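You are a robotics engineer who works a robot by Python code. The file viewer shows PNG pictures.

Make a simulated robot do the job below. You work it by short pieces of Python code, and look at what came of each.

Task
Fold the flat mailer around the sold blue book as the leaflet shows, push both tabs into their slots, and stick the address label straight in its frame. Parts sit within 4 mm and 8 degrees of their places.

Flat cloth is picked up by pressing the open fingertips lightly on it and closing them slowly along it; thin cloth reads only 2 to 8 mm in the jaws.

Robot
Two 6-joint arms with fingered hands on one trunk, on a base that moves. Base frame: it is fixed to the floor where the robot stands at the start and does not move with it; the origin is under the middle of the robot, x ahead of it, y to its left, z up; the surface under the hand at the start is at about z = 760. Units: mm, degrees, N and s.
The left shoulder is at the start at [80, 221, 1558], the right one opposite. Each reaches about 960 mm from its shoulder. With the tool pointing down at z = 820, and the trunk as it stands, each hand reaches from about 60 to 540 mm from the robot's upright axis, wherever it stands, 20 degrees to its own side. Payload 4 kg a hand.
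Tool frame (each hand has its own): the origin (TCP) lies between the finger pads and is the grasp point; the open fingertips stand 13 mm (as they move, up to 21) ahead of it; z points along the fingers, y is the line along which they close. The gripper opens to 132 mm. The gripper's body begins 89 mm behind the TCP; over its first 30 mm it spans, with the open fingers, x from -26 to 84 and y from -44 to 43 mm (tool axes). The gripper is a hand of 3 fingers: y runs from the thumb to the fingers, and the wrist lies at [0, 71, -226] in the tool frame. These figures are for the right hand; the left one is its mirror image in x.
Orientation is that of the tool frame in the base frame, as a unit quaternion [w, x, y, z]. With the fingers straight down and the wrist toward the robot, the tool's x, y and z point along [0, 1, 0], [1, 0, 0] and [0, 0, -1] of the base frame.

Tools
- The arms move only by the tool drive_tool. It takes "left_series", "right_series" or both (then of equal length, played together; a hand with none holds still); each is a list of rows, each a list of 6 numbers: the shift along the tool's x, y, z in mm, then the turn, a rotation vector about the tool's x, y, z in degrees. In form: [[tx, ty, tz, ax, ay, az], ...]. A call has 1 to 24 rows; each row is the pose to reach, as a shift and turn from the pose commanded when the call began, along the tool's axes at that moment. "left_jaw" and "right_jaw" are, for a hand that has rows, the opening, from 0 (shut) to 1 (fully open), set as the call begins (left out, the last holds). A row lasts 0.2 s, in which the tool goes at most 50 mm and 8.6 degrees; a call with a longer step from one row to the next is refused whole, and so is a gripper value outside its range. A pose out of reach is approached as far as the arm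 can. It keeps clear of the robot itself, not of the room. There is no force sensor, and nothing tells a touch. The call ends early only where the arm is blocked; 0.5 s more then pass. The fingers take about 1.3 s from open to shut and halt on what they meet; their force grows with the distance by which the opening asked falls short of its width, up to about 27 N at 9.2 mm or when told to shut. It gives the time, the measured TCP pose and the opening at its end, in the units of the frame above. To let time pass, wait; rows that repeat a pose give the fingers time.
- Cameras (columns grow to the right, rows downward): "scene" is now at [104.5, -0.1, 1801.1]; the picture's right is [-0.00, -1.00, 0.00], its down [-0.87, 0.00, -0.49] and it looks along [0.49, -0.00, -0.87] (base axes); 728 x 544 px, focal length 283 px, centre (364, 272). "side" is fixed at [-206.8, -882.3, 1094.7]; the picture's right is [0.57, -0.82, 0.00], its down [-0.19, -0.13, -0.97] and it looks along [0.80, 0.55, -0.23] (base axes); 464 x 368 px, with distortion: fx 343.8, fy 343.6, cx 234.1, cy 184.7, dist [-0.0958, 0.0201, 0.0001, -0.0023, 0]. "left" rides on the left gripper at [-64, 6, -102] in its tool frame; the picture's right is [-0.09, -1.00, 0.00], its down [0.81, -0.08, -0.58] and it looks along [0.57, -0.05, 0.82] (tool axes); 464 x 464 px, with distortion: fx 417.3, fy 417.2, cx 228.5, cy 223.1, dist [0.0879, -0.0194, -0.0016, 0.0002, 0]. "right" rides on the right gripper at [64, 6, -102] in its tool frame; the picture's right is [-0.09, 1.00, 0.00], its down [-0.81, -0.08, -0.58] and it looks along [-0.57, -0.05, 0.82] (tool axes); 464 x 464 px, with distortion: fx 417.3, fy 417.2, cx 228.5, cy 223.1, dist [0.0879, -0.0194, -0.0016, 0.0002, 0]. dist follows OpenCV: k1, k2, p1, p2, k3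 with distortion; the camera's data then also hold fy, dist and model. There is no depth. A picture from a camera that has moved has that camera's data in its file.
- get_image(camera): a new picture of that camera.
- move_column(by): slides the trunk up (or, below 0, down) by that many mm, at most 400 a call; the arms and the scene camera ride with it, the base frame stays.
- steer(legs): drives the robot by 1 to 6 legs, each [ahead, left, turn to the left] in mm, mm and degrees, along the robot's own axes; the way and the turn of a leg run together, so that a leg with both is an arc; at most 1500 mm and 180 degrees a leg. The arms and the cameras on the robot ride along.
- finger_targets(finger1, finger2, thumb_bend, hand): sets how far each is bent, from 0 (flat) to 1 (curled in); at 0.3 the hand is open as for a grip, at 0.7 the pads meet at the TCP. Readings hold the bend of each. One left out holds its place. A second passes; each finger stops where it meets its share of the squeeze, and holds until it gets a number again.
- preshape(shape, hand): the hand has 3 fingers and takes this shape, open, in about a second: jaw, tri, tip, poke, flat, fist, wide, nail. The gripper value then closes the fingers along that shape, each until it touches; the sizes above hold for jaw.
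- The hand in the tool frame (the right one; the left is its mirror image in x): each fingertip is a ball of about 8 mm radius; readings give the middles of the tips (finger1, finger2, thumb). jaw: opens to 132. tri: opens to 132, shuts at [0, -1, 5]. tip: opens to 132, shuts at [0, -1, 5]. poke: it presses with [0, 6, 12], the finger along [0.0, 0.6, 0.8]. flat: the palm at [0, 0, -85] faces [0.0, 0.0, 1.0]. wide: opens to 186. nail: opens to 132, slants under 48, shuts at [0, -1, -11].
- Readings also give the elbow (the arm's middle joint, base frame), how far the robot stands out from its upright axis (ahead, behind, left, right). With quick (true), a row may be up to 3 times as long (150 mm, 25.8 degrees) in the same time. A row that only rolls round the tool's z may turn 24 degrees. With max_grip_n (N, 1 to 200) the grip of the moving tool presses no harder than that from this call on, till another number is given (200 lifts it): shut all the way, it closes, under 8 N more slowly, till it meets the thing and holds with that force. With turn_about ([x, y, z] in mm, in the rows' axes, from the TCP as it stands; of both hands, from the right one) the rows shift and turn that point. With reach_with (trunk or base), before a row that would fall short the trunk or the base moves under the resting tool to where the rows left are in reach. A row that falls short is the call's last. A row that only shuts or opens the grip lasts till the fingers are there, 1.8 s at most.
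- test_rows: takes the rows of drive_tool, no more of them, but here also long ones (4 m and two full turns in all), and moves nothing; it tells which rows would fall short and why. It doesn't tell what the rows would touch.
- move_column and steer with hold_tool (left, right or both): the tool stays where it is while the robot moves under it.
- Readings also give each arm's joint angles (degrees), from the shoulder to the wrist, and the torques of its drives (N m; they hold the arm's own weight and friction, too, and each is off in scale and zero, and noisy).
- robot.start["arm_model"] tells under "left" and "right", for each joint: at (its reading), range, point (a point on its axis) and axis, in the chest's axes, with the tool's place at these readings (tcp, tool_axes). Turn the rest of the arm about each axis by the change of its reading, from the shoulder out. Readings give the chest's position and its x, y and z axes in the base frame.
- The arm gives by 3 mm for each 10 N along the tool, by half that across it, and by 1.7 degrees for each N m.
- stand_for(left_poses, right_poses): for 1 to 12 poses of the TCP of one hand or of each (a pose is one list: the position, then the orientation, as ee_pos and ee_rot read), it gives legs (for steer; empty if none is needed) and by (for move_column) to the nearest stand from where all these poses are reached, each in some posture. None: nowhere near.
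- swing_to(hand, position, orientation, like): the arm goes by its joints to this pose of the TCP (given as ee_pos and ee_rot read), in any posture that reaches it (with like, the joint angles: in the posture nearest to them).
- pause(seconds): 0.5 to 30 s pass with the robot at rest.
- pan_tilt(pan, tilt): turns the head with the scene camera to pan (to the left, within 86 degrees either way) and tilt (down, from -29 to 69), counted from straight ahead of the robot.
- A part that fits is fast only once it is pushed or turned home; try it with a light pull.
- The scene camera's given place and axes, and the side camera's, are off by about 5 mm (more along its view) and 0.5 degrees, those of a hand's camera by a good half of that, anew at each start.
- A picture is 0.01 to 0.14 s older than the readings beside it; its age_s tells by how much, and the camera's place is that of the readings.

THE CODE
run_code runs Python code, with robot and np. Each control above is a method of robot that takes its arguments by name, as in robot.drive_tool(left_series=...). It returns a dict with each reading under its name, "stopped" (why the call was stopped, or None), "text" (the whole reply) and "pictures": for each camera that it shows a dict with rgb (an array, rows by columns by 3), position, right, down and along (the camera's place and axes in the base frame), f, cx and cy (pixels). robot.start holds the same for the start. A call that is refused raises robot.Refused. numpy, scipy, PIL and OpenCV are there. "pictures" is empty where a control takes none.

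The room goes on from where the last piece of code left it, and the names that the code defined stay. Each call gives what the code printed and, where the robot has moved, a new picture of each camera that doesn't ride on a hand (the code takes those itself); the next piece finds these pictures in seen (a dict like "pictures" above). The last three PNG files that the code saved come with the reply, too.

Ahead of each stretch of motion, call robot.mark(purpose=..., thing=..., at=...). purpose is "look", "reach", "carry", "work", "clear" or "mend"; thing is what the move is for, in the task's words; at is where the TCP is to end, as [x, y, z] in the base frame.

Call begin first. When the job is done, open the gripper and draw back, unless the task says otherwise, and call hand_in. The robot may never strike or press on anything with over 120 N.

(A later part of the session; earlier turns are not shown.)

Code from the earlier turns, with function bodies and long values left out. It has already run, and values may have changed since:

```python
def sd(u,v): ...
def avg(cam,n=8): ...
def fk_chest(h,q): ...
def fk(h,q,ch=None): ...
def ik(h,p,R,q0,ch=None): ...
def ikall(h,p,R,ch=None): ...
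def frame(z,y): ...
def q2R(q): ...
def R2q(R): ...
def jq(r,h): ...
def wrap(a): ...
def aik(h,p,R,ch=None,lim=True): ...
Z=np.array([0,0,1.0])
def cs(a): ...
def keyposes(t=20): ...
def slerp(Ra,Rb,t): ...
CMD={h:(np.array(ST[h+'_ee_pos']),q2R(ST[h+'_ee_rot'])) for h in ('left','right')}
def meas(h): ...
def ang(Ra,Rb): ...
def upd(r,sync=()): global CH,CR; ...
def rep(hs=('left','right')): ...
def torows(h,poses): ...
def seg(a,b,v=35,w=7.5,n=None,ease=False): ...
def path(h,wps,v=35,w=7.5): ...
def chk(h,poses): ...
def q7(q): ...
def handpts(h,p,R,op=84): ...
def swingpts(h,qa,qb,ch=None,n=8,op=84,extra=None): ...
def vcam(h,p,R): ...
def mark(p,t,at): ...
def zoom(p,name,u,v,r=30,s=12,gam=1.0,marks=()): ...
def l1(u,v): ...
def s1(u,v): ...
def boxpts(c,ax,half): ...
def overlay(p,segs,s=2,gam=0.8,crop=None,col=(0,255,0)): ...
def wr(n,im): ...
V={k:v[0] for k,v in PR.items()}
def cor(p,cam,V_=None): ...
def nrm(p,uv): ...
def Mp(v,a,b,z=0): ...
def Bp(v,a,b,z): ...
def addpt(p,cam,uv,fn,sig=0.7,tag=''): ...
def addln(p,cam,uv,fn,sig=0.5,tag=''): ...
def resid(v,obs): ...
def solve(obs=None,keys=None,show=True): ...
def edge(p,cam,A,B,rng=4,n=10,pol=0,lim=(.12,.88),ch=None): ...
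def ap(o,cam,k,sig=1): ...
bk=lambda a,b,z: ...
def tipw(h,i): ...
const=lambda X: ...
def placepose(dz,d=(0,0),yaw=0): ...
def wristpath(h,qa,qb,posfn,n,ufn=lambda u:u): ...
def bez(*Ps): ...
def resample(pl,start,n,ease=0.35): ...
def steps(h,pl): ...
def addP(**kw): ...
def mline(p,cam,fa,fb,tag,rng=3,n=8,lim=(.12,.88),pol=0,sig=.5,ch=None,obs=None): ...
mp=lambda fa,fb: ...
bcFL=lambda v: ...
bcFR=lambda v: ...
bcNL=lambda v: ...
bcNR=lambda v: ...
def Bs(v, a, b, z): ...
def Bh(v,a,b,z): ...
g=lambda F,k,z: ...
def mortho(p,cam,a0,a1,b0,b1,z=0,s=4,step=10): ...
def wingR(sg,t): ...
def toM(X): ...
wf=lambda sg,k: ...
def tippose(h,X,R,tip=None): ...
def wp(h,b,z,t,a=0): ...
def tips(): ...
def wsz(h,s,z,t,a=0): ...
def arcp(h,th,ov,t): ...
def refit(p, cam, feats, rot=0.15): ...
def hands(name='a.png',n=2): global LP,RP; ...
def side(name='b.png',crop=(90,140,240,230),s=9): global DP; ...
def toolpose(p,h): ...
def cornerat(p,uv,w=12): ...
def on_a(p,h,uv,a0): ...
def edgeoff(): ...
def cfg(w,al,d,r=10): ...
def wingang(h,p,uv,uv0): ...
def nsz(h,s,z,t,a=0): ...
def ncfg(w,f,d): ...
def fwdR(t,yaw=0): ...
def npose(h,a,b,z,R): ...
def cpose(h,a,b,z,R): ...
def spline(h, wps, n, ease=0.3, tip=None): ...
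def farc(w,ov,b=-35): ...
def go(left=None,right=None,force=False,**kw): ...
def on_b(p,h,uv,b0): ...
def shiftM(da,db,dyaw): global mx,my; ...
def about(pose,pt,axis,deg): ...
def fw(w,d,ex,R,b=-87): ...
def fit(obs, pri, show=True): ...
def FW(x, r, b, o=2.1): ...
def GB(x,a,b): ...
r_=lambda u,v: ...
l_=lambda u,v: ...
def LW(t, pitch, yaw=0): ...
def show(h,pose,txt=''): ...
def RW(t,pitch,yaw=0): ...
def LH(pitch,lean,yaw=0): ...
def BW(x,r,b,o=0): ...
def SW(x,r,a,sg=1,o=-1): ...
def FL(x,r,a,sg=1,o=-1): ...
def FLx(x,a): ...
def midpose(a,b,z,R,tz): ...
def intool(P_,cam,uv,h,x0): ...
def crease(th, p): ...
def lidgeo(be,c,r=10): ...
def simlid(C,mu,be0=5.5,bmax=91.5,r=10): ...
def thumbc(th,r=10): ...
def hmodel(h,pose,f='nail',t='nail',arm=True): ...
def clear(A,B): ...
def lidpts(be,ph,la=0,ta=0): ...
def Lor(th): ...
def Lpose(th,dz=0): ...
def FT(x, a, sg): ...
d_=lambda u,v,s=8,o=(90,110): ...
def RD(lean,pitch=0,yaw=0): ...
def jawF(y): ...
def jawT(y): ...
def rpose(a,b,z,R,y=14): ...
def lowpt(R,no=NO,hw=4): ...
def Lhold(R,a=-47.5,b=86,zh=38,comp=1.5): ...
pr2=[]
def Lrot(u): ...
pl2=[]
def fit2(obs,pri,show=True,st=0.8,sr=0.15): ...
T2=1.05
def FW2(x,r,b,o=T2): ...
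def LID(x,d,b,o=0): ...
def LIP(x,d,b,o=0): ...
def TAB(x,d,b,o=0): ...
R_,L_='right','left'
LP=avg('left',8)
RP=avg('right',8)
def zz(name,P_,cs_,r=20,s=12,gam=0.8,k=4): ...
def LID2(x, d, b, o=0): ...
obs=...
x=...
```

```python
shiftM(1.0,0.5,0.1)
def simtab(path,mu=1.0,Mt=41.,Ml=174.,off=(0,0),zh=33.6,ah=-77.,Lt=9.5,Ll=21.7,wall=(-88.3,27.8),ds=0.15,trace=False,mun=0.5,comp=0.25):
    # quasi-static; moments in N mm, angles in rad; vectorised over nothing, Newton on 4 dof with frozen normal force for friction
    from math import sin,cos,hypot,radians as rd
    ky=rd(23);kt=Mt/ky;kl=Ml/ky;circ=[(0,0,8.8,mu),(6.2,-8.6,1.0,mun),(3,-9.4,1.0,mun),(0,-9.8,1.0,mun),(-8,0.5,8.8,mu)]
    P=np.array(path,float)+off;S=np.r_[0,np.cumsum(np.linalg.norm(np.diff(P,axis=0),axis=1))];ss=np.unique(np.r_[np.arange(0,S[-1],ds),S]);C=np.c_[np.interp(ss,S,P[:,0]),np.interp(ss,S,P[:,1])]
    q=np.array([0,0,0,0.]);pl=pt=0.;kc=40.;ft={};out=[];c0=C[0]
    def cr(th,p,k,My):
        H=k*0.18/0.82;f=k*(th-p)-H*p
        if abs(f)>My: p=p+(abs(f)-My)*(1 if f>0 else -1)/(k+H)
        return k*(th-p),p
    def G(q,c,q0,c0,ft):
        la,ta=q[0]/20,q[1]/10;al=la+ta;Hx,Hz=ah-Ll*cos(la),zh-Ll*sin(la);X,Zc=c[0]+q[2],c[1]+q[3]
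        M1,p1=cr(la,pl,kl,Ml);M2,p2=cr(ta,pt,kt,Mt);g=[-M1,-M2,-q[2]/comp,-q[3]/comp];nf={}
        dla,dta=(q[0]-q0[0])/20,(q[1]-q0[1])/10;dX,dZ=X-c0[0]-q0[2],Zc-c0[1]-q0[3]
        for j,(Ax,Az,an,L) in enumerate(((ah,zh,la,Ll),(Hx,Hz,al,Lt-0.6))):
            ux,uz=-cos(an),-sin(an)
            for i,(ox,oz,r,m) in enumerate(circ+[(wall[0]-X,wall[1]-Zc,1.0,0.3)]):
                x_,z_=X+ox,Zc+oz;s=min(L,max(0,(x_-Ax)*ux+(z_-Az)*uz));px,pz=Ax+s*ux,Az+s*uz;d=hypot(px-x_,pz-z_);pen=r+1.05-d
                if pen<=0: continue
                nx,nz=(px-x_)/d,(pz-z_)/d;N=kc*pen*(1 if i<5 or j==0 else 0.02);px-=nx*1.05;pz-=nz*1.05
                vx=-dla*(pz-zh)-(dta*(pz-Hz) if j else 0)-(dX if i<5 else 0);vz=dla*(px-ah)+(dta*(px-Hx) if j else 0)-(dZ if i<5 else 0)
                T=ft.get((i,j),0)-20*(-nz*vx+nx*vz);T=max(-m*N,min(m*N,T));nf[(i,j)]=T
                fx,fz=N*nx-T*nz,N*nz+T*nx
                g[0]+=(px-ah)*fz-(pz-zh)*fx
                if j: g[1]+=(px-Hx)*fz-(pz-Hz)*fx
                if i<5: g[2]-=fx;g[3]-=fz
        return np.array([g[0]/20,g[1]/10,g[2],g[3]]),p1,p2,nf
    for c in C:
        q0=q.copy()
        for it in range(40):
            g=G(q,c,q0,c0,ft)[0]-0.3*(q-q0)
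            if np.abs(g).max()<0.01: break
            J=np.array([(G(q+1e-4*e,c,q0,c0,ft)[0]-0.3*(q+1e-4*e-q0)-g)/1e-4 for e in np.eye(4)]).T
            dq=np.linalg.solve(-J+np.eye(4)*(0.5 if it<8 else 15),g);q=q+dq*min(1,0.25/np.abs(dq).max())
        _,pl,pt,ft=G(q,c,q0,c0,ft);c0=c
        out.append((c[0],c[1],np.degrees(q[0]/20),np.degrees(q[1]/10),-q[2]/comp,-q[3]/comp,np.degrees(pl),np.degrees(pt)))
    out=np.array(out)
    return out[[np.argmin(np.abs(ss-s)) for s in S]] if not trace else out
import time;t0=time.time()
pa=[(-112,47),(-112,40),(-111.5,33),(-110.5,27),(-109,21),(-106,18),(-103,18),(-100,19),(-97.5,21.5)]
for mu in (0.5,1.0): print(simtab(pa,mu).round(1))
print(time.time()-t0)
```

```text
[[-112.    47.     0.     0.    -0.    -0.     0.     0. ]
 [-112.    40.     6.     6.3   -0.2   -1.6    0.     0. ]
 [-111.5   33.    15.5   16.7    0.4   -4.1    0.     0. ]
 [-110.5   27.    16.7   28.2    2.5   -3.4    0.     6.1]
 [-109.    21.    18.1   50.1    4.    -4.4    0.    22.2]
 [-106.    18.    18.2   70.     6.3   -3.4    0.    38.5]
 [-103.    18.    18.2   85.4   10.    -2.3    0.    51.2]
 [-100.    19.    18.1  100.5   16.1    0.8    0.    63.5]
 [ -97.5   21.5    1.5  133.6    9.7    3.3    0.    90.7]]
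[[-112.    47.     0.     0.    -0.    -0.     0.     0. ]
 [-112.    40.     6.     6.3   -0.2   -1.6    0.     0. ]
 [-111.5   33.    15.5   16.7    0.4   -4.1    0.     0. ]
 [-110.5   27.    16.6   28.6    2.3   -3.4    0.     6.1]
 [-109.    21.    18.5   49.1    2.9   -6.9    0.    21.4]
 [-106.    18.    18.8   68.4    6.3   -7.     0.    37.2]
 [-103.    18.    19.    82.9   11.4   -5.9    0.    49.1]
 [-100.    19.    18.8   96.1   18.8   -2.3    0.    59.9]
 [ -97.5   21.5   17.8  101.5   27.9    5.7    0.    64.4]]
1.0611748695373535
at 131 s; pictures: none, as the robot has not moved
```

```python
def tryp(pa,sc=((0.6,(0,0)),(1.2,(0,0)),(1.0,(1.5,0)),(1.0,(-1.5,0)),(1.0,(0,1.5)),(1.0,(0,-1.5))),**kw):
    r=[]
    for mu,off in sc:
        o=simtab(pa,mu,off=off,trace=True,ds=0.25,**kw);r.append((o[:,7].max(),np.abs(o[:,4]).max(),o[-1,2],o[-1,5]))
    r=np.array(r);print('rest',r[:,0].round(0),'Fx',r[:,1].round(0),'la',r[:,2].round(0),'Fz',r[:,3].round(0))
base=[(-112,47),(-112,36),(-110.5,27)]
for nm,pa in dict(A=[(-109.5,20),(-108,14),(-104,12),(-100,12.5),(-97,16),(-95,21),(-94.5,24)],
  B=[(-109.5,20),(-107,15),(-103,14),(-99,16),(-96.5,20),(-95.5,24)],
  C=[(-109.5,20),(-107.5,14),(-104,11.5),(-99,11),(-95,14),(-93,19),(-93,23)],
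  D=[(-109.5,20),(-108,14),(-104,13),(-101,15),(-99,19),(-97.5,23),(-96.5,26)]).items():
    print(nm);tryp(base+pa);print(simtab(base+pa,1.0,ds=0.25)[3:].round(1))
```

```text
A
rest [ 28.  30.  42.  19. 107.  25.] Fx [ 6.  5.  6.  5. 19.  5.] la [-6. -6. -8. -4. -5. -3.] Fz [2. 2. 2. 1. 4. 1.]
[[-109.5   20.    18.4   49.3    3.    -5.9    0.    21.6]
 [-108.    14.     0.2   28.     0.    -0.     0.    27.5]
 [-104.    12.     0.    27.5    0.    -0.     0.    27.5]
 [-100.    12.5    0.    27.5    0.    -0.     0.    27.5]
 [ -97.    16.     0.    27.5    0.    -0.     0.    27.5]
 [ -95.    21.    -1.6   26.1    0.2    0.4    0.    27.5]
 [ -94.5   24.    -5.6   23.2    0.8    1.5    0.    27.5]]
B
rest [ 34.  98. 106.  95.  96.  31.] Fx [ 6. 22. 20. 17. 28.  5.] la [-7.  2. -2.  0. -0. -5.] Fz [2. 4. 4. 4. 4. 1.]
[[-109.5   20.    18.4   49.3    3.    -5.9    0.    21.6]
 [-107.    15.    18.1   64.2    5.2   -3.2    0.    33.8]
 [-103.    14.    18.3   84.5    7.1   -3.4    0.    50.4]
 [ -99.    16.    17.8  106.8   10.9    0.3    0.    68.7]
 [ -96.5   20.    10.7  129.3   17.2    3.     0.    87.2]
 [ -95.5   24.     0.9  143.7   20.8    3.8    0.    99. ]]
C
rest [30. 35. 41. 21. 60. 27.] Fx [6. 5. 6. 5. 8. 5.] la [ -4.  -5.  -5.  -3. -13.  -1.] Fz [1. 1. 1. 1. 4. 0.]
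[[-109.5   20.    18.4   49.3    3.    -5.9    0.    21.6]
 [-107.5   14.     1.    31.5    0.    -0.     0.    29.6]
 [-104.    11.5    0.    29.6    0.    -0.     0.    29.6]
 [ -99.    11.     0.    29.6    0.    -0.     0.    29.6]
 [ -95.    14.     0.    29.6    0.    -0.     0.    29.6]
 [ -93.    19.     0.    29.6    0.    -0.     0.    29.6]
 [ -93.    23.    -3.7   27.     0.4    1.1    0.    29.6]]
D
rest [ 28. 102. 106.  19. 102.  25.] Fx [ 6. 12. 17.  5. 20.  5.] la [-9. -7. -6. -8. -8. -7.] Fz [2. 5. 4. 2. 4. 2.]
[[-109.5   20.    18.4   49.3    3.    -5.9    0.    21.6]
 [-108.    14.     0.2   28.     0.    -0.     0.    27.5]
 [-104.    13.     0.    27.5    0.    -0.     0.    27.5]
 [-101.    15.     0.    27.5    0.    -0.     0.    27.5]
 [ -99.    19.     0.    27.5    0.    -0.     0.    27.5]
 [ -97.5   23.    -5.3   23.2    1.1    1.4    0.    27.5]
 [ -96.5   26.    -9.2   19.4    1.6    2.3    0.    27.5]]
at 131 s; pictures: none, as the robot has not moved
```

```python
SC=((0.6,(0,0)),(1.3,(0,0)),(1.0,(1.2,0)),(1.0,(-1.2,0)),(1.0,(0,1.3)),(1.0,(0,-1.3)))
for nm,pa in dict(E=[(-108.5,20),(-105.5,16.5),(-102,15),(-99,16.5),(-97.3,20),(-96.8,24)],
  F=[(-108.5,20),(-105,16.5),(-102,14),(-99.5,15),(-97.8,19),(-97.3,24),(-97.5,26)],
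  G=[(-108.5,20),(-105,16.5),(-102.5,14.5),(-100.5,15.5),(-99,20),(-97.8,25),(-97.3,27)],
  H=[(-108,20),(-104.5,16),(-101.5,13),(-99,13.5),(-97,17),(-96.3,22),(-96.5,25)]).items():
    print(nm);tryp(base+pa,SC);print(simtab(base+pa,1.0,ds=0.25)[3:].round(1))
```

```text
E
rest [98. 90. 97. 89. 88. 94.] Fx [11. 24. 23. 19. 27. 16.] la [-3.  4.  2.  2.  2.  3.] Fz [4. 4. 4. 3. 4. 3.]
[[-108.5   20.    18.6   53.6    3.5   -6.9    0.    25.1]
 [-105.5   16.5   18.6   72.9    6.2   -5.9    0.    40.9]
 [-102.    15.    18.6   90.     8.9   -4.4    0.    55. ]
 [ -99.    16.5   18.3  106.    13.4   -1.     0.    68.1]
 [ -97.3   20.    12.6  122.8   18.4    3.1    0.    81.9]
 [ -96.8   24.     2.5  136.    21.2    3.7    0.    92.7]]
F
rest [ 54.  96. 101.  93.  96.  97.] Fx [ 7. 18. 18. 14. 21. 11.] la [-16.  -4.  -5.  -5.  -6.  -5.] Fz [4. 4. 4. 4. 4. 4.]
[[-108.5   20.    18.6   53.6    3.5   -6.9    0.    25.1]
 [-105.    16.5   18.7   75.1    6.8   -6.     0.    42.7]
 [-102.    14.    18.3   89.6    7.8   -3.5    0.    54.6]
 [ -99.5   15.    18.2  102.5   10.4   -1.8    0.    65.2]
 [ -97.8   19.    11.9  121.8   13.9    2.1    0.    81. ]
 [ -97.3   24.     0.2  137.8   16.1    3.6    0.    94.1]
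 [ -97.5   26.    -4.9  141.6   15.5    4.1    0.    97.3]]
G
rest [ 53.  97. 102.  95.  96.  99.] Fx [ 7. 20. 20. 15. 23. 13.] la [-16.  -5.  -7.  -6.  -7.  -6.] Fz [4. 4. 4. 4. 3. 5.]
[[-108.5   20.    18.6   53.6    3.5   -6.9    0.    25.1]
 [-105.    16.5   18.7   75.1    6.8   -6.     0.    42.7]
 [-102.5   14.5   18.5   87.7    7.8   -4.3    0.    53. ]
 [-100.5   15.5   18.2   98.2   10.1   -2.1    0.    61.7]
 [ -99.    20.    10.4  118.4   13.5    2.2    0.    78.2]
 [ -97.8   25.    -1.2  136.5   17.1    3.7    0.    93.1]
 [ -97.3   27.    -6.2  142.8   18.1    4.     0.    98.2]]
H
rest [ 52. 100. 104.  96. 101.  50.] Fx [ 7. 16. 15. 12. 18.  7.] la [-13.  -3.  -5.  -5.  -6. -12.] Fz [4. 4. 4. 4. 4. 3.]
[[-108.    20.    18.7   55.6    4.    -7.2    0.    26.7]
 [-104.5   16.    18.6   77.9    7.    -5.6    0.    45. ]
 [-101.5   13.    18.    89.5    7.3   -1.9    0.    54.6]
 [ -99.    13.5   18.2  102.5    9.1   -2.1    0.    65.2]
 [ -97.    17.    13.8  121.1   11.7    1.4    0.    80.4]
 [ -96.3   22.     3.   138.7   14.     3.4    0.    94.9]
 [ -96.5   25.    -4.4  145.4   13.4    4.2    0.   100.4]]
at 131 s; pictures: none, as the robot has not moved
```

```python
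FSTR=[(28,-92),(63,-52),(84.5,-27),(99,-9.5)]
def jawF(y):
    return [(28,-92),(np.interp(y,[8,14,57,99],[36,40,64,63]),np.interp(y,[8,14,57,99],[-40,-41,-53,-52])),(np.interp(y,[8,14,57,82,99],[23,28,66,78,84.5]),np.interp(y,[8,14,57,82,99],[-11,-12,-15,-21,-27])),(y,np.interp(y,[8,14,25,45,58,69,74,90,100],[5,5,8,10,8,5.8,5,-4,-10]))]
def jawT(y):
    z=np.interp(y,[9,15,25,45,60,75,94,100],[4,3.5,6,9,8.6,4,-8,-12]);j2=np.array([-np.interp(y,[9,15,75,100],[43,47,66,66]),np.interp(y,[9,15,75,100],[-41,-42,-52,-55])]);t=np.array([-y,z])
    return [(-28,-90),tuple(j2),tuple(t+(j2-t)*0.4),tuple(t)]
THR=np.array([0,-15,3.5])
def rth(a,b,z,R): return (Mp(V,a,b,z)-R@THR,R)
Lpress=(CMD['left'][0]-Z*13,CMD['left'][1])
HL=hmodel('left',(CMD['left'][0]-Z*3,CMD['left'][1]),FSTR)
for t,yw in [(52,12),(52,20),(52,28),(45,20),(45,28),(38,25),(30,25)]:
    print(t,yw,[(clear(hmodel('right',rth(a,30,z,fwdR(t,yw)),jawF(14),jawT(15)),HL)) for a,z in ((-112,50),(-104,15),(-96,24))],aik('right',*rth(-104,30,15,fwdR(t,yw)),None,False)[0].round(0),aik('right',*rth(-112,30,50,fwdR(t,yw)),None,False)[0].round(0))
```

```text
52 12 [(36, 'f+12.1', 'f+12.0'), (16, 'cam', 'f+12.1'), (17, 'cam', 'f+12.1')] [ -43.  -19.  113.  175.   83. -156.] [ -45.  -20.  120.  175.   89. -155.]
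52 20 [(34, 'f+12.1', 'f+12.0'), (23, 'cam', 'f+12.1'), (24, 'cam', 'f+12.1')] [ -40.  -20.  114.  178.   82. -168.] [ -41.  -21.  120.  177.   88. -167.]
52 28 [(33, 'f+12.1', 'f+12.0'), (31, 'cam', 'f+12.2'), (31, 'cam', 'f+12.1')] [ -36.  -20.  114. -180.   82. -180.] [ -37.  -21.  121.  180.   88. -179.]
45 20 [(35, 'f+12.1', 'f+12.0'), (21, 'cam', 'f+12.1'), (23, 'cam', 'f+12.1')] [ -39.  -16.  113.  179.   92. -169.] [ -39.  -17.  120.  179.   98. -168.]
45 28 [(33, 'f+12.1', 'f+12.0'), (28, 'cam', 'f+12.1'), (30, 'cam', 'f+12.1')] [ -36.  -16.  113. -180.   92. -180.] [ -36.  -17.  120. -180.   98. -179.]
38 25 [(33, 'f+12.0', 'f+12.0'), (23, 'cam', 'f+12.1'), (24, 'cam', 'f+12.0')] [ -36.  -12.  111. -180.  102. -176.] [ -37.  -12.  118. -180.  108. -175.]
30 25 [(31, 'f+12.0', 'f+12.0'), (16, 'cam', 'f+12.0'), (19, 'cam', 'f+12.0')] [ -36.   -7.  108. -179.  111. -176.] [ -37.   -7.  114. -179.  117. -176.]
at 131 s; pictures: none, as the robot has not moved
```

```python
def simtab(path,mu=1.0,Mt=41.,Ml=174.,off=(0,0),zh=33.6,ah=-77.,Lt=9.5,Ll=21.7,wall=(-88.3,27.8),ds=0.25,trace=False,mun=0.5,comp=0.25,hard=0.18,kyd=23):
    from math import sin,cos,hypot,radians as rd
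    ky=rd(kyd);kt=Mt/ky;kl=Ml/ky;circ0=[(0,0,8.8,mu),(6.2,-8.6,1.0,mun),(3,-9.4,1.0,mun),(0,-9.8,1.0,mun),(-8,0.7,8.8,mu)]
    P=np.array(path,float)+np.r_[off,0];S=np.r_[0,np.cumsum(np.linalg.norm(np.diff(P,axis=0)*[1,1,0.15],axis=1))];ss=np.unique(np.r_[np.arange(0,S[-1],ds),S]);C=np.stack([np.interp(ss,S,P[:,i]) for i in range(3)],1)
    q=np.array([0,0,0,0.]);pl=pt=0.;kc=40.;ft={};out=[];c0=C[0]
    def cr(th,p,k,My):
        H=k*hard/(1-hard);f=k*(th-p)-H*p
        if abs(f)>My: p=p+(abs(f)-My)*(1 if f>0 else -1)/(k+H)
        return k*(th-p),p
    def G(q,c,q0,c0,ft):
        la,ta=q[0]/20,q[1]/10;al=la+ta;Hx,Hz=ah-Ll*cos(la),zh-Ll*sin(la);X,Zc=c[0]+q[2],c[1]+q[3]
        M1,p1=cr(la,pl,kl,Ml);M2,p2=cr(ta,pt,kt,Mt);g=[-M1,-M2,-q[2]/comp,-q[3]/comp];nf={}
        dla,dta=(q[0]-q0[0])/20,(q[1]-q0[1])/10;dX,dZ=X-c0[0]-q0[2],Zc-c0[1]-q0[3];dp=rd(c[2]-c0[2])
        for j,(Ax,Az,an,L) in enumerate(((ah,zh,la,Ll),(Hx,Hz,al,Lt-0.6))):
            ux,uz=-cos(an),-sin(an)
            for i,(ox,oz,r,m) in enumerate(circ+[(wall[0]-X,wall[1]-Zc,1.0,0.3)]):
                x_,z_=X+ox,Zc+oz;s=min(L,max(0,(x_-Ax)*ux+(z_-Az)*uz));px,pz=Ax+s*ux,Az+s*uz;d=hypot(px-x_,pz-z_);pen=r+1.05-d
                if pen<=0: continue
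                nx,nz=(px-x_)/d,(pz-z_)/d;N=kc*pen*(1 if i<5 or j==0 else 0.02);px-=nx*1.05;pz-=nz*1.05
                vx=-dla*(pz-zh)-(dta*(pz-Hz) if j else 0)-(dX-dp*(pz-Zc) if i<5 else 0);vz=dla*(px-ah)+(dta*(px-Hx) if j else 0)-(dZ+dp*(px-X) if i<5 else 0)
                T=ft.get((i,j),0)-20*(-nz*vx+nx*vz);T=max(-m*N,min(m*N,T));nf[(i,j)]=T
                fx,fz=N*nx-T*nz,N*nz+T*nx
                g[0]+=(px-ah)*fz-(pz-zh)*fx
                if j: g[1]+=(px-Hx)*fz-(pz-Hz)*fx
                if i<5: g[2]-=fx;g[3]-=fz
        return np.array([g[0]/20,g[1]/10,g[2],g[3]]),p1,p2,nf
    for c in C:
        q0=q.copy();cc,sc=cos(rd(c[2]-52)),sin(rd(c[2]-52));circ=[(cc*a-sc*b,sc*a+cc*b,r,m) for a,b,r,m in circ0]
        for it in range(40):
            g=G(q,c,q0,c0,ft)[0]-0.3*(q-q0)
            if np.abs(g).max()<0.01: break
            J=np.array([(G(q+1e-4*e,c,q0,c0,ft)[0]-0.3*(q+1e-4*e-q0)-g)/1e-4 for e in np.eye(4)]).T
            dq=np.linalg.solve(-J+np.eye(4)*(0.5 if it<8 else 15),g);q=q+dq*min(1,0.25/np.abs(dq).max())
        _,pl,pt,ft=G(q,c,q0,c0,ft);c0=c
        out.append((c[0],c[1],np.degrees(q[0]/20),np.degrees(q[1]/10),-q[2]/comp,-q[3]/comp,np.degrees(pl),np.degrees(pt)))
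    out=np.array(out)
    return out[[np.argmin(np.abs(ss-s)) for s in S]] if not trace else out
base=[(-109,48,38),(-109,36,36),(-108.5,27,34)]
for nm,pa in dict(E=[(-108,20,32),(-105,16.5,31),(-102,16,38),(-100,18.5,48),(-98.7,22,56),(-98.2,25.5,62)],
  F=[(-108,20,32),(-105.5,17,31),(-102.5,16,38),(-100.5,18,48),(-99,21.5,56),(-98.2,25,62)],
  G=[(-107.5,20,32),(-104.5,16.5,31),(-101.5,15.5,36),(-99.5,17.5,46),(-98.2,21,55),(-97.8,24.5,62)]).items():
    print(nm);tryp(base+pa,SC);print(simtab(base+pa,1.0)[1:].round(1))
```

```text
E
rest [96. 95. 99. 91. 95. 94.] Fx [10. 14. 15. 10. 16.  9.] la [-7. -4. -5. -7. -6. -6.] Fz [5. 4. 4. 5. 4. 5.]
[[-109.    36.    13.5   14.1    0.1   -3.6    0.     0. ]
 [-108.5   27.    18.6   28.     1.    -8.     0.     4.1]
 [-108.    20.    18.7   55.6    4.    -7.2    0.    26.7]
 [-105.    16.5   18.7   75.1    6.8   -6.     0.    42.7]
 [-102.    16.    18.6   90.2   10.    -4.3    0.    55.1]
 [-100.    18.5   13.4  109.1   11.5    1.2    0.    70.6]
 [ -98.7   22.     3.8  127.6   12.4    3.     0.    85.8]
 [ -98.2   25.5   -5.7  139.2   11.1    4.6    0.    95.3]]
F
rest [95. 93. 98. 90. 94. 93.] Fx [10. 15. 15. 10. 17.  9.] la [-6. -2. -4. -5. -4. -4.] Fz [5. 4. 4. 4. 4. 4.]
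[[-109.    36.    13.5   14.1    0.1   -3.6    0.     0. ]
 [-108.5   27.    18.6   28.     1.    -8.     0.     4.1]
 [-108.    20.    18.7   55.6    4.    -7.2    0.    26.7]
 [-105.5   17.    18.7   72.2    6.5   -6.3    0.    40.3]
 [-102.5   16.    18.8   87.3    9.7   -5.3    0.    52.8]
 [-100.5   18.    15.2  104.1   11.1    0.8    0.    66.5]
 [ -99.    21.5    5.6  124.2   12.6    2.8    0.    83. ]
 [ -98.2   25.    -3.8  137.7   12.2    4.2    0.    94. ]]
G
rest [ 96.  95. 100.  91.  96.  93.] Fx [10. 14. 13. 10. 17.  9.] la [-6. -2. -4. -5. -4. -5.] Fz [5. 4. 4. 4. 4. 5.]
[[-109.    36.    13.5   14.1    0.1   -3.6    0.     0. ]
 [-108.5   27.    18.6   28.     1.    -8.     0.     4.1]
 [-107.5   20.    18.8   57.5    4.7   -7.7    0.    28.3]
 [-104.5   16.5   18.7   77.4    7.5   -6.     0.    44.6]
 [-101.5   15.5   18.7   92.3   10.2   -4.6    0.    56.9]
 [ -99.5   17.5   15.   109.    11.3    0.9    0.    70.5]
 [ -98.2   21.     5.4  127.8   12.     2.8    0.    85.9]
 [ -97.8   24.5   -4.3  139.3   10.3    4.4    0.    95.4]]
at 131 s; pictures: none, as the robot has not moved
```

```python
THR=np.array([0,-28.5,6.5])
TABP=[(-109,48,44),(-109,36,42),(-108.5,27,40),(-107.5,20,38),(-104.5,16.2,37),(-101.5,15,42),(-99.5,17,52),(-98.2,20.7,60),(-97.8,24.5,67)]
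YW=17
Lp=lidpts(91,90.5)
for a,z,t in TABP:
    ps=rth(a,30,z,fwdR(t,YW));H=hmodel('right',ps,jawF(28.5),jawT(28.5))
    print((a,z,t),clear(H,HL),'lid',clear([s for s in H if s[0][0]!='t'],Lp),'minz %.0f'%min(toM(s[1])[2]-s[2] for s in H),aik('right',*ps)[0].round(0))
tabhov=rth(-109,30,52,fwdR(44,YW))
pr=spline('right',[rth(-85,-8,60,fwdR(48,15)),tabhov],6,ease=0.3,tip=THR)
for p_ in pr: print(clear(hmodel('right',p_,jawF(28.5),jawT(28.5)),Lp),toM(p_[0]+p_[1]@THR).round(0))
```

```text
(-109, 48, 44) (36, 'f+12.1', 'palm') lid (45, 'f+12.2', 'lid') minz 39 [ -40.  -14.  119.   -1. -102.   15.]
(-109, 36, 42) (30, 'f+12.2', 't.2') lid (31, 'f+12.2', 'lid') minz 27 [ -39.  -13.  117.   -0. -102.   15.]
(-108.5, 27, 40) (24, 'f+12.2', 't.2') lid (20, 'f+12.2', 'lid') minz 18 [ -39.  -12.  115.    0. -103.   14.]
(-107.5, 20, 38) (20, 'f+12.2', 't.2') lid (12, 'f+12.2', 'lid') minz 11 [ -38.  -10.  113.    1. -104.   14.]
(-104.5, 16.2, 37) (17, 'f+12.2', 't.2') lid (7, 'f-12.2', 'lid') minz 8 [ -38.   -9.  112.    1. -105.   13.]
(-101.5, 15, 42) (18, 'cam', 'f+12.0') lid (10, 'f-12.2', 'lid') minz 6 [-38. -12. 113.  -0. -99.  14.]
(-99.5, 17, 52) (23, 'cam', 'f+12.1') lid (19, 'f+12.2', 'lid') minz 8 [-40. -18. 115.  -3. -85.  16.]
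(-98.2, 20.7, 60) (26, 'cam', 'f+12.1') lid (27, 'f-12.2', 'lid') minz 12 [-42. -22. 116.  -6. -74.  18.]
(-97.8, 24.5, 67) (28, 'cam', 'f+12.2') lid (35, 'f-12.2', 'lid') minz 12 [-44. -26. 115.  -9. -64.  22.]
(12, 't.2', 'lid') [-70. -34.  54.]
(17, 't.2', 'lid') [-77. -21.  58.]
(19, 't.2', 'lid') [-85.  -7.  60.]
(18, 't.2', 'lid') [-94.   7.  59.]
(15, 't.2', 'lid') [-102.   20.   56.]
(11, 't.2', 'lid') [-109.   30.   52.]
at 131 s; pictures: none, as the robot has not moved
```

```python
pr=spline('right',[rth(-72,-32,59,fwdR(51,13)),rth(-92,2,60,fwdR(47,15)),tabhov],6,ease=0.2,tip=THR)
pl=seg(CMD['left'],Lpress,n=4)
chk('right',pr);print(steps('right',pr))
mark('reach','left tab',tabhov[0])
go(left=pl,right=pr,right_jaw=40/186)
rep();tips()
hands('a.png',4)
```

```text
right 6 rows; end q [ -39.54  -13.94  119.95   -0.95 -102.27   14.81] bad []
(np.float64(17.00076823850581), np.float64(1.8818744049976546))
left t 133.9 p [495.4  54.7 799.7] err [ 2.16 -0.57 10.48] ang 1.4 w 112.7 q [ -19.   -17.2  115.1    0.   -54.3 -146.6] 
   tau [ 1.78 -3.04 -0.83 -0.45 -1.77 -0.08] bend [0.06, 0.05, 0.48] tips [[-11.7, 98.8, -8.7], [12.9, 99.1, -9.4], [-0.4, -28.6, -15.1]]
right t 133.9 p [486.5   6.8 838.2] err [ 1.23 -0.3  -1.32] ang 0.1 w 39.0 q [ -39.4  -13.6  119.    -0.9 -101.4   14.6] 
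   tau [ 0.34  5.39  7.25 -0.04  0.24  0.07] bend [0.58, 0.58, 0.58] tips [[12.1, 27.2, 5.2], [-12.3, 28.0, 6.2], [0.3, -28.3, 4.3]]
left tips in mailer frame (z over board) [[-175.7, 97.4, 42.7], [-176.4, 74.9, 52.7], [-48.4, 85.9, 49.8]]
right tips in mailer frame (z over board) [[-73.9, 52.5, 90.4], [-65.6, 29.6, 90.2], [-109.2, 29.4, 52.4]]
at 134 s; pictures: scene, side, a.png
```

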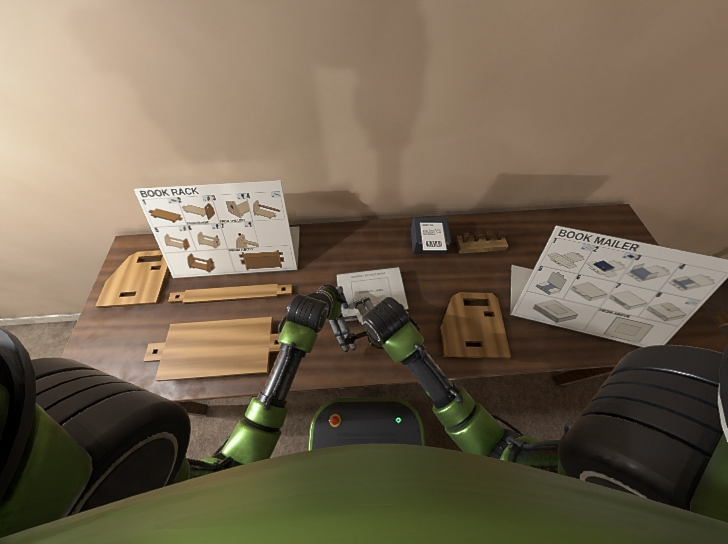

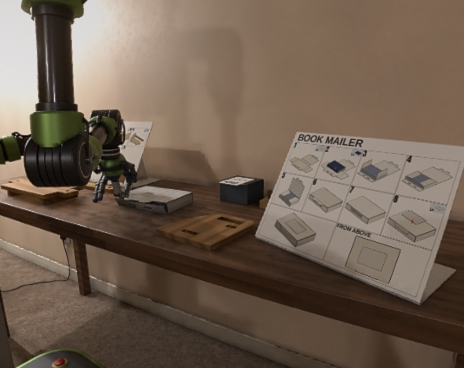

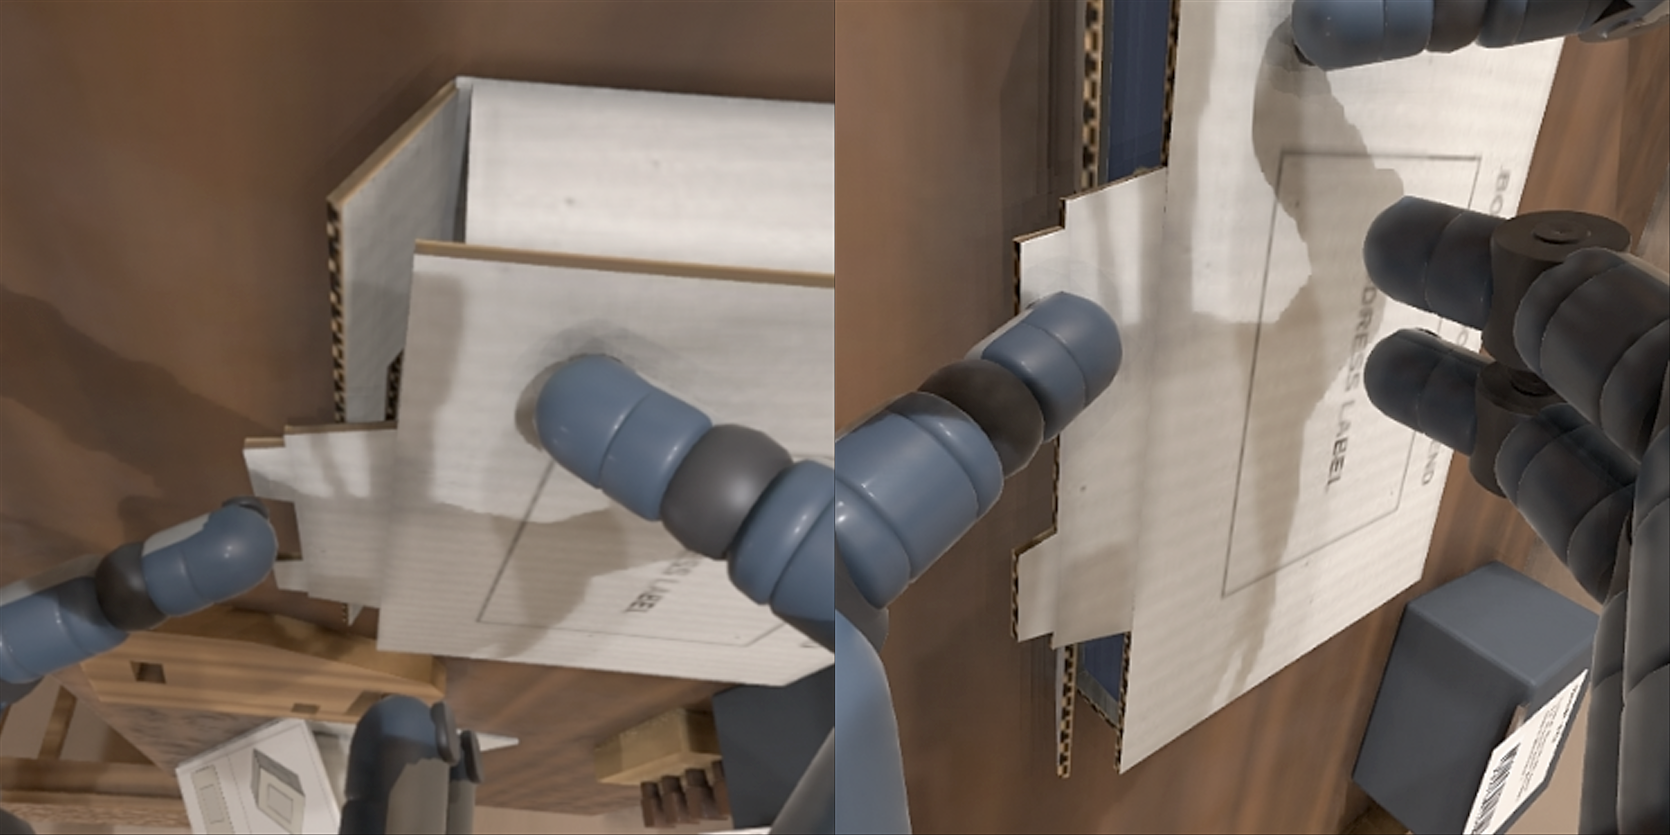

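```python
LP=avg('left',6);RP=avg('right',6)
zz('a.png',LP,[(256,48),(188,112),(240,138),(215,235),(148,246),(156,277),(202,345),(140,295)])
zz('b.png',RP,[(180,98),(120,122),(110,305),(112,355),(160,420),(130,420),(250,86),(217,330)])
```

```text
at 134 s; pictures: a.png, b.png
```

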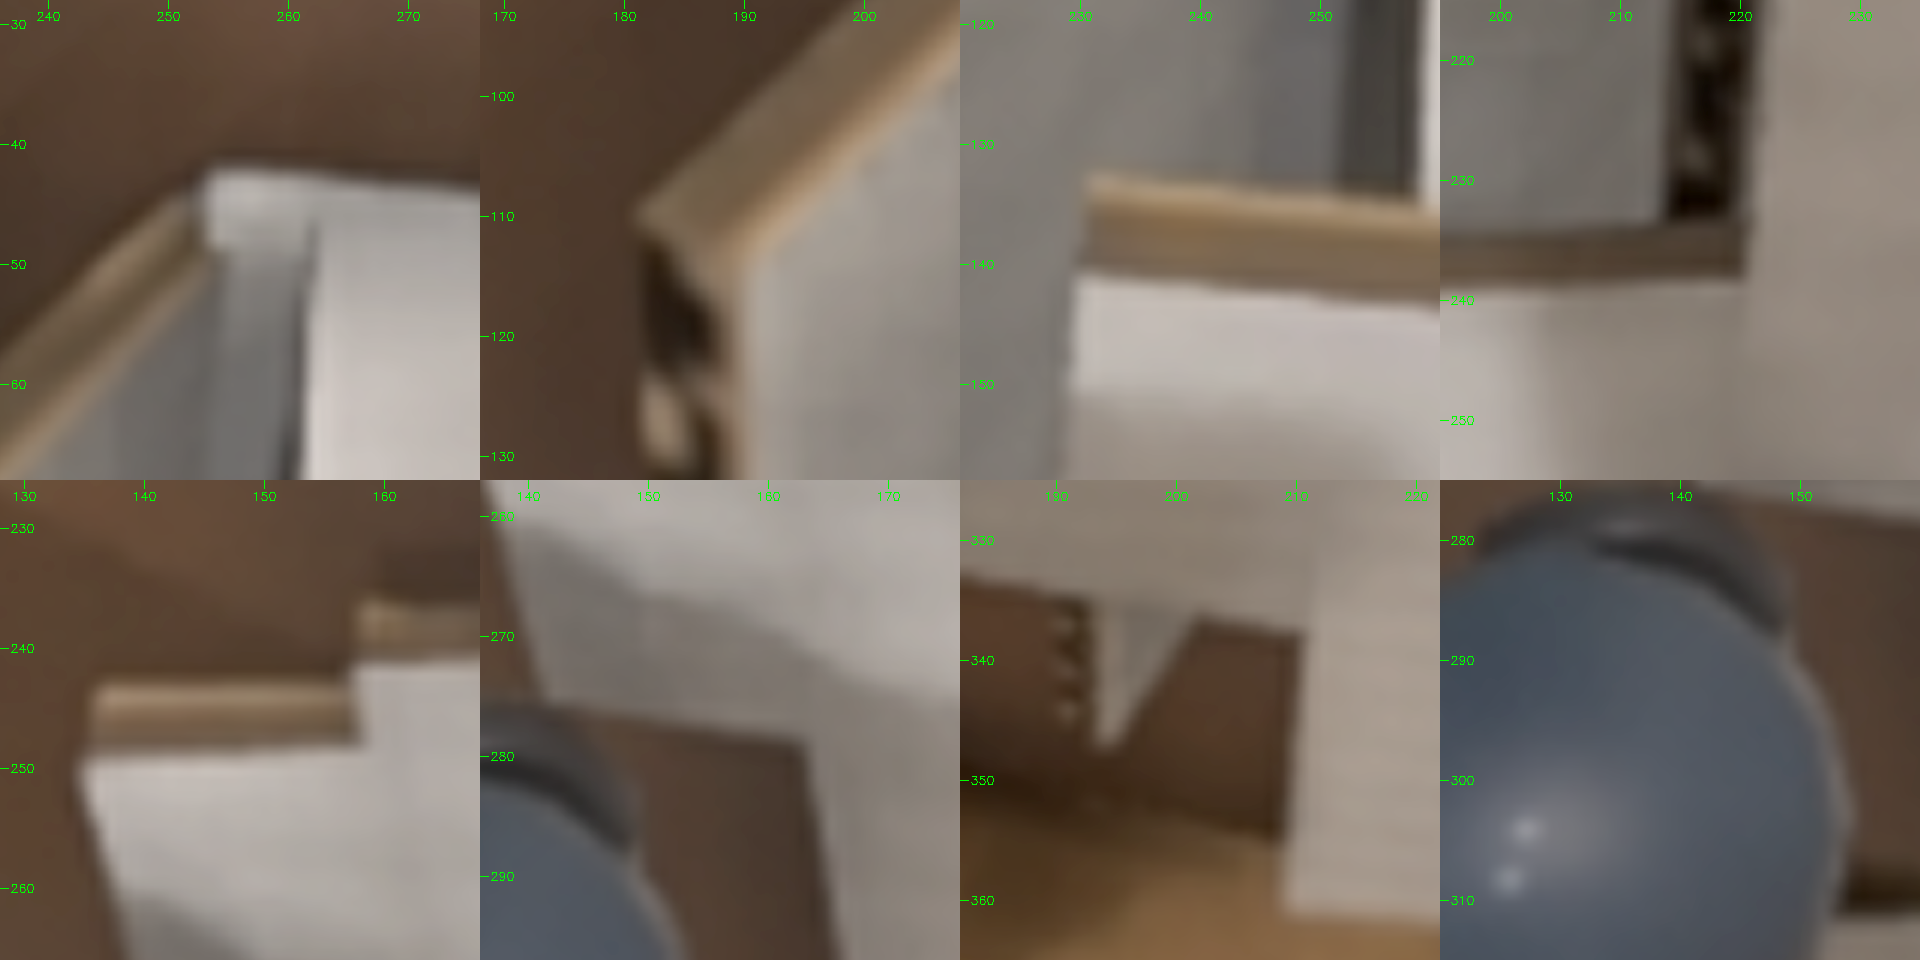

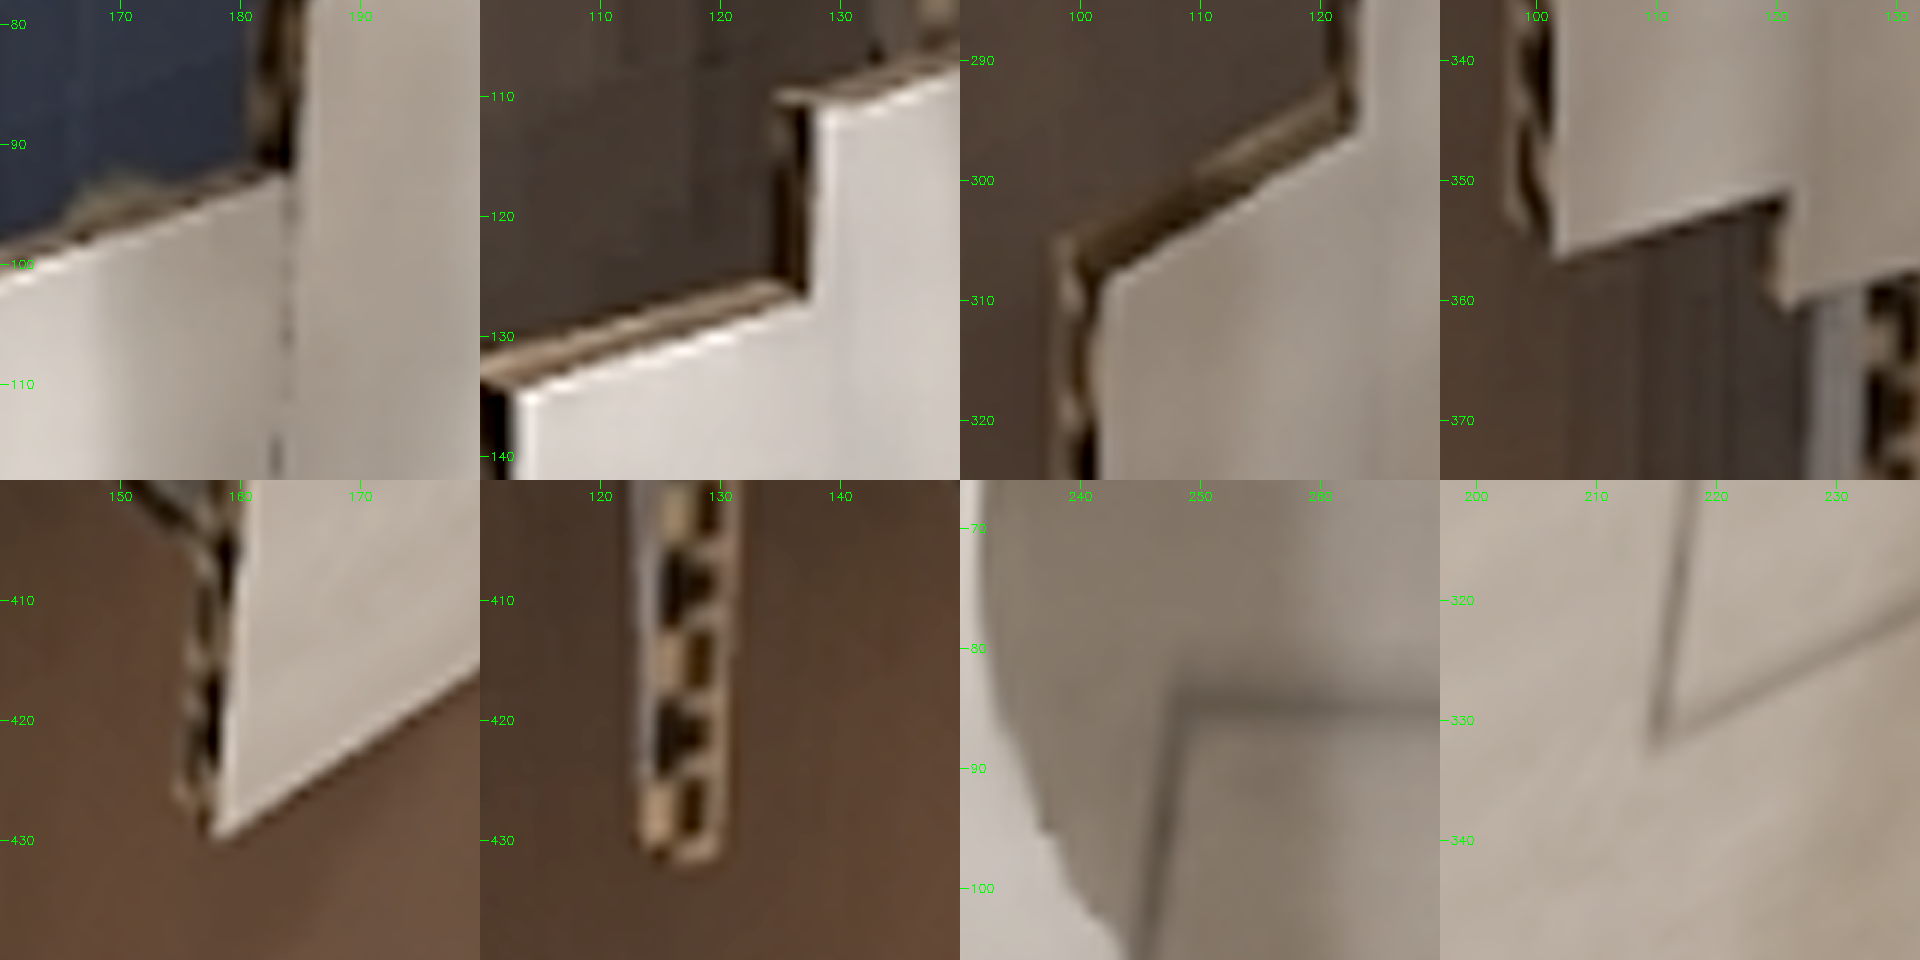

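```python
obs=[(LP,L_,(180.3,109.7),lambda x:FW2(x,x['Hf'],104.4)),(LP,L_,(189.5,114.5),lambda x:FW2(x,x['Hf'],104.4,-T2)),(LP,L_,(250.5,44),lambda x:FW2(x,0,104.4),1.5),
 (LP,L_,(194,347.8),lambda x:FW2(x,x['Hf'],-104.4,-T2)),
 (LP,L_,(229.2,140.7),lambda x:LID(x,x['L'],104.4,T2)),(LP,L_,(230.3,132.3),lambda x:LID(x,x['L'],104.4,-T2)),(LP,L_,(220.6,238.3),lambda x:LID(x,x['L'],56.2,T2)),(LP,L_,(210.7,337.7),lambda x:LID(x,x['L'],-56.2,T2)),(LP,L_,(208.8,361),lambda x:LID(x,x['L'],-104.4,T2)),
 (LP,L_,(157.2,241.3),lambda x:LIP(x,x['Ll'],50.5,T2)),(LP,L_,(158.6,248.2),lambda x:LIP(x,x['Ll'],45.4,T2)),(LP,L_,(163,278.7),lambda x:LIP(x,x['Ll'],18.7,T2)),
 (LP,L_,(134.5,249.6),lambda x:TAB(x,x['Lt'],43.1,T2)),(LP,L_,(141.3,275.7),lambda x:TAB(x,x['Lt'],20.7,T2)),
 (LP,L_,(130.5,304.5),lambda x:(x['ta'],29.5,x['tz'])),
 (RP,R_,(184.4,92.5),lambda x:LID(x,x['L'],56.2,T2)),(RP,R_,(128,110.8),lambda x:LIP(x,x['Ll'],50.5,T2)),(RP,R_,(127.6,127.3),lambda x:LIP(x,x['Ll'],45.4,T2)),(RP,R_,(103,134.5),lambda x:TAB(x,x['Lt'],43.1,T2)),
 (RP,R_,(123.4,296.2),lambda x:LIP(x,x['Ll'],-18.7,T2)),(RP,R_,(101.8,308.5),lambda x:TAB(x,x['Lt'],-20.7,T2)),(RP,R_,(101.4,356.6),lambda x:TAB(x,x['Lt'],-43.1,T2)),(RP,R_,(121,350.8),lambda x:LIP(x,x['Ll'],-45.4,T2)),(RP,R_,(120.6,361),lambda x:LIP(x,x['Ll'],-50.5,T2)),
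 (RP,R_,(158,430),lambda x:LID(x,x['L'],-104.4,T2)),(RP,R_,(129.8,432.2),lambda x:FW2(x,x['Hf'],-104.4,-T2)),(RP,R_,(123.2,430.8),lambda x:FW2(x,x['Hf'],-104.4,T2)),
 (RP,R_,(248.5,84.7),lambda x:LID(x,x['fd']+42.6,x['fw'],T2)),(RP,R_,(215,332),lambda x:LID(x,x['fd']+42.6,-x['fw'],T2))]
x=fit2(obs,dict(w=(60.5,2),Hf=(33.6,0.4),be=(91,2),ph=(89,3),L=(148.7,0.5),Hb=(37,0.5),Ll=(22.3,0.5),Lt=(8.9,0.5),la=(0,1),fd=(74.5,0.5),fw=(60.6,0.5),ta=(-109,5),tz=(52,5)))
print('lid front',np.round(LID(x,x['L'],0),1),'wall top',np.round(FW2(x,x['Hf'],0,0),1))
```

```text
da=-0.4(0.8) db=-0.4(0.7) dy=-0.0(0.1) dz=-0.0(0.3) w=60.0(0.8) Hf=33.6(0.3) be=91.9(0.8) ph=88.4(0.8) L=148.7(0.4) Hb=37.1(0.5) Ll=22.1(0.2) Lt=8.8(0.2) la=-0.2(0.5) fd=74.7(0.4) fw=60.0(0.3) ta=-108.7(0.5) tz=52.2(0.5) 
 res [1.9, 1.7, 0.5, 0.8, 1.7, 1.4, 0.4, 0.8, 0.4, 0.1, 0.4, 0.8, 0.6, 0.4, 0.0, 0.6, 0.3, 0.4, 1.5, 0.6, 0.7, 0.6, 1.4, 1.1, 0.7, 1.0, 2.3, 1.2, 0.9] 
 cam [0.7, 0.6, -0.6, 0.1, -0.0, -0.0, -0.7, -0.5, 1.0, 0.0, 0.0, 0.1]
lid front [-77.4   0.   35.2] wall top [-89.3   0.   28.1]
at 134 s; pictures: none, as the robot has not moved
```

```python
KW=dict(zh=35.2,ah=-77.8,Ll=21.6,Lt=9.3,wall=(-89.3,27.7))
base=[(-109.5,48,34),(-109.5,36,32),(-108.5,27,30)]
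for nm,pa in dict(E=[(-107.5,20,28),(-104.5,16,27),(-101.5,15,32),(-99.8,17.5,42),(-98.8,22,50),(-98.5,26.5,57)],
  F=[(-107,20,28),(-104,15.5,27),(-101,14,32),(-99.3,16.5,42),(-98.5,21,50),(-98.3,26,57)],
  G=[(-108,20,28),(-105,17,27),(-102,16.5,32),(-100.3,19,42),(-99.2,23,50),(-98.6,27,57)]).items():
    print(nm);tryp(base+pa,SC,**KW);print(simtab(base+pa,1.0,**KW)[1:].round(1))
```

```text
E
rest [ 55.  95. 100.  92.  96.  94.] Fx [ 8. 14. 14. 11. 17.  9.] la [-13.  -3.  -4.  -5.  -4.  -4.] Fz [4. 5. 5. 5. 5. 5.]
[[-109.5   36.    15.1   17.3    0.4   -3.9    0.     0. ]
 [-108.5   27.    24.6   20.6    0.    -7.5    1.3    0. ]
 [-107.5   20.    25.    49.6    4.3   -7.6    1.7   21.8]
 [-104.5   16.    25.    70.6    7.1   -5.8    1.7   39.1]
 [-101.5   15.    25.    85.6    9.8   -4.5    1.7   51.3]
 [ -99.8   17.5   19.5  104.4   11.1    0.7    1.7   66.8]
 [ -98.8   22.     7.7  126.    12.3    3.     1.7   84.5]
 [ -98.5   26.5   -4.4  140.2   10.6    5.     1.7   96.1]]
F
rest [ 48.  96. 101.  92.  98.  50.] Fx [ 7. 11. 11.  9. 14.  8.] la [-10.  -4.  -5.  -6.  -6.  -9.] Fz [3. 5. 6. 6. 5. 3.]
[[-109.5   36.    15.1   17.3    0.4   -3.9    0.     0. ]
 [-108.5   27.    24.6   20.6    0.    -7.5    1.3    0. ]
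 [-107.    20.    25.1   51.4    5.    -8.2    1.8   23.3]
 [-104.    15.5   24.9   73.4    7.3   -5.4    1.8   41.3]
 [-101.    14.    24.8   87.8    8.9   -3.6    1.8   53.1]
 [ -99.3   16.5   18.9  106.2    9.7    0.4    1.8   68.2]
 [ -98.5   21.     7.4  126.1    9.9    2.8    1.8   84.5]
 [ -98.3   26.    -5.5  140.6    7.8    5.5    1.8   96.5]]
G
rest [96. 93. 98. 91. 93. 94.] Fx [13. 18. 20. 13. 21. 12.] la [-5. -1. -2. -4. -3. -2.] Fz [5. 4. 4. 5. 4. 5.]
[[-109.5   36.    15.1   17.3    0.4   -3.9    0.     0. ]
 [-108.5   27.    24.6   20.6    0.    -7.5    1.3    0. ]
 [-108.    20.    24.9   47.7    3.7   -7.1    1.6   20.2]
 [-105.    17.    25.1   67.     7.1   -6.6    1.7   36.1]
 [-102.    16.5   25.2   82.2   11.4   -5.3    1.8   48.6]
 [-100.3   19.    20.3  100.9   13.6    1.5    1.8   63.9]
 [ -99.2   23.     8.9  122.9   15.9    3.5    1.8   81.9]
 [ -98.6   27.    -2.6  138.3   15.2    4.5    1.8   94.5]]
at 134 s; pictures: none, as the robot has not moved
```

```python
THR=np.array([0,-28.4,4.6]);BIAS=np.array([1.2,0,-1.2])
def rt(a,b,z,t,yw=None): return rth(a-BIAS[0],b,z-BIAS[2],fwdR(t,YW if yw is None else yw))
pr=[rt(-109.5,31,44,43),rt(-109.5,31,35,41.5),rt(-108.5,31,27,40),rt(-107.5,31,21,38.5)]
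mark('work','left tab',rt(-98.5,31,26.5,67)[0])
go(right=pr)
rep();tips()
hands('a.png',4)
```

```text
left t 135.2 p [495.9  55.9 798.8] err [2.66 0.63 9.58] ang 1.4 w 113.3 q [ -19.   -17.2  115.     0.   -54.3 -146.6] 
   tau [ 1.34 -3.06  0.14 -0.17 -1.73  0.07] bend [0.06, 0.05, 0.48] tips [[-11.7, 98.8, -8.7], [12.9, 99.1, -9.4], [0.1, -28.6, -14.8]]
right t 135.2 p [486.4   8.5 813.4] err [-2.1  -1.03  6.88] ang 0.5 w 36.4 q [ -38.9  -10.3  113.2    0.1 -104.5   14.4] 
   tau [ 0.11  3.66  1.92  0.31  0.29 -0.01] bend [0.58, 0.58, 0.6] tips [[12.1, 27.2, 5.2], [-12.3, 28.0, 6.2], [-0.7, -22.8, 2.7]]
left tips in mailer frame (z over board) [[-175.1, 98.4, 41.8], [-175.7, 75.9, 51.8], [-47.7, 86.4, 48.8]]
right tips in mailer frame (z over board) [[-72.5, 54.7, 63.1], [-64.2, 31.7, 63.0], [-107.6, 30.4, 34.0]]
at 135 s; pictures: scene, side, a.png
```

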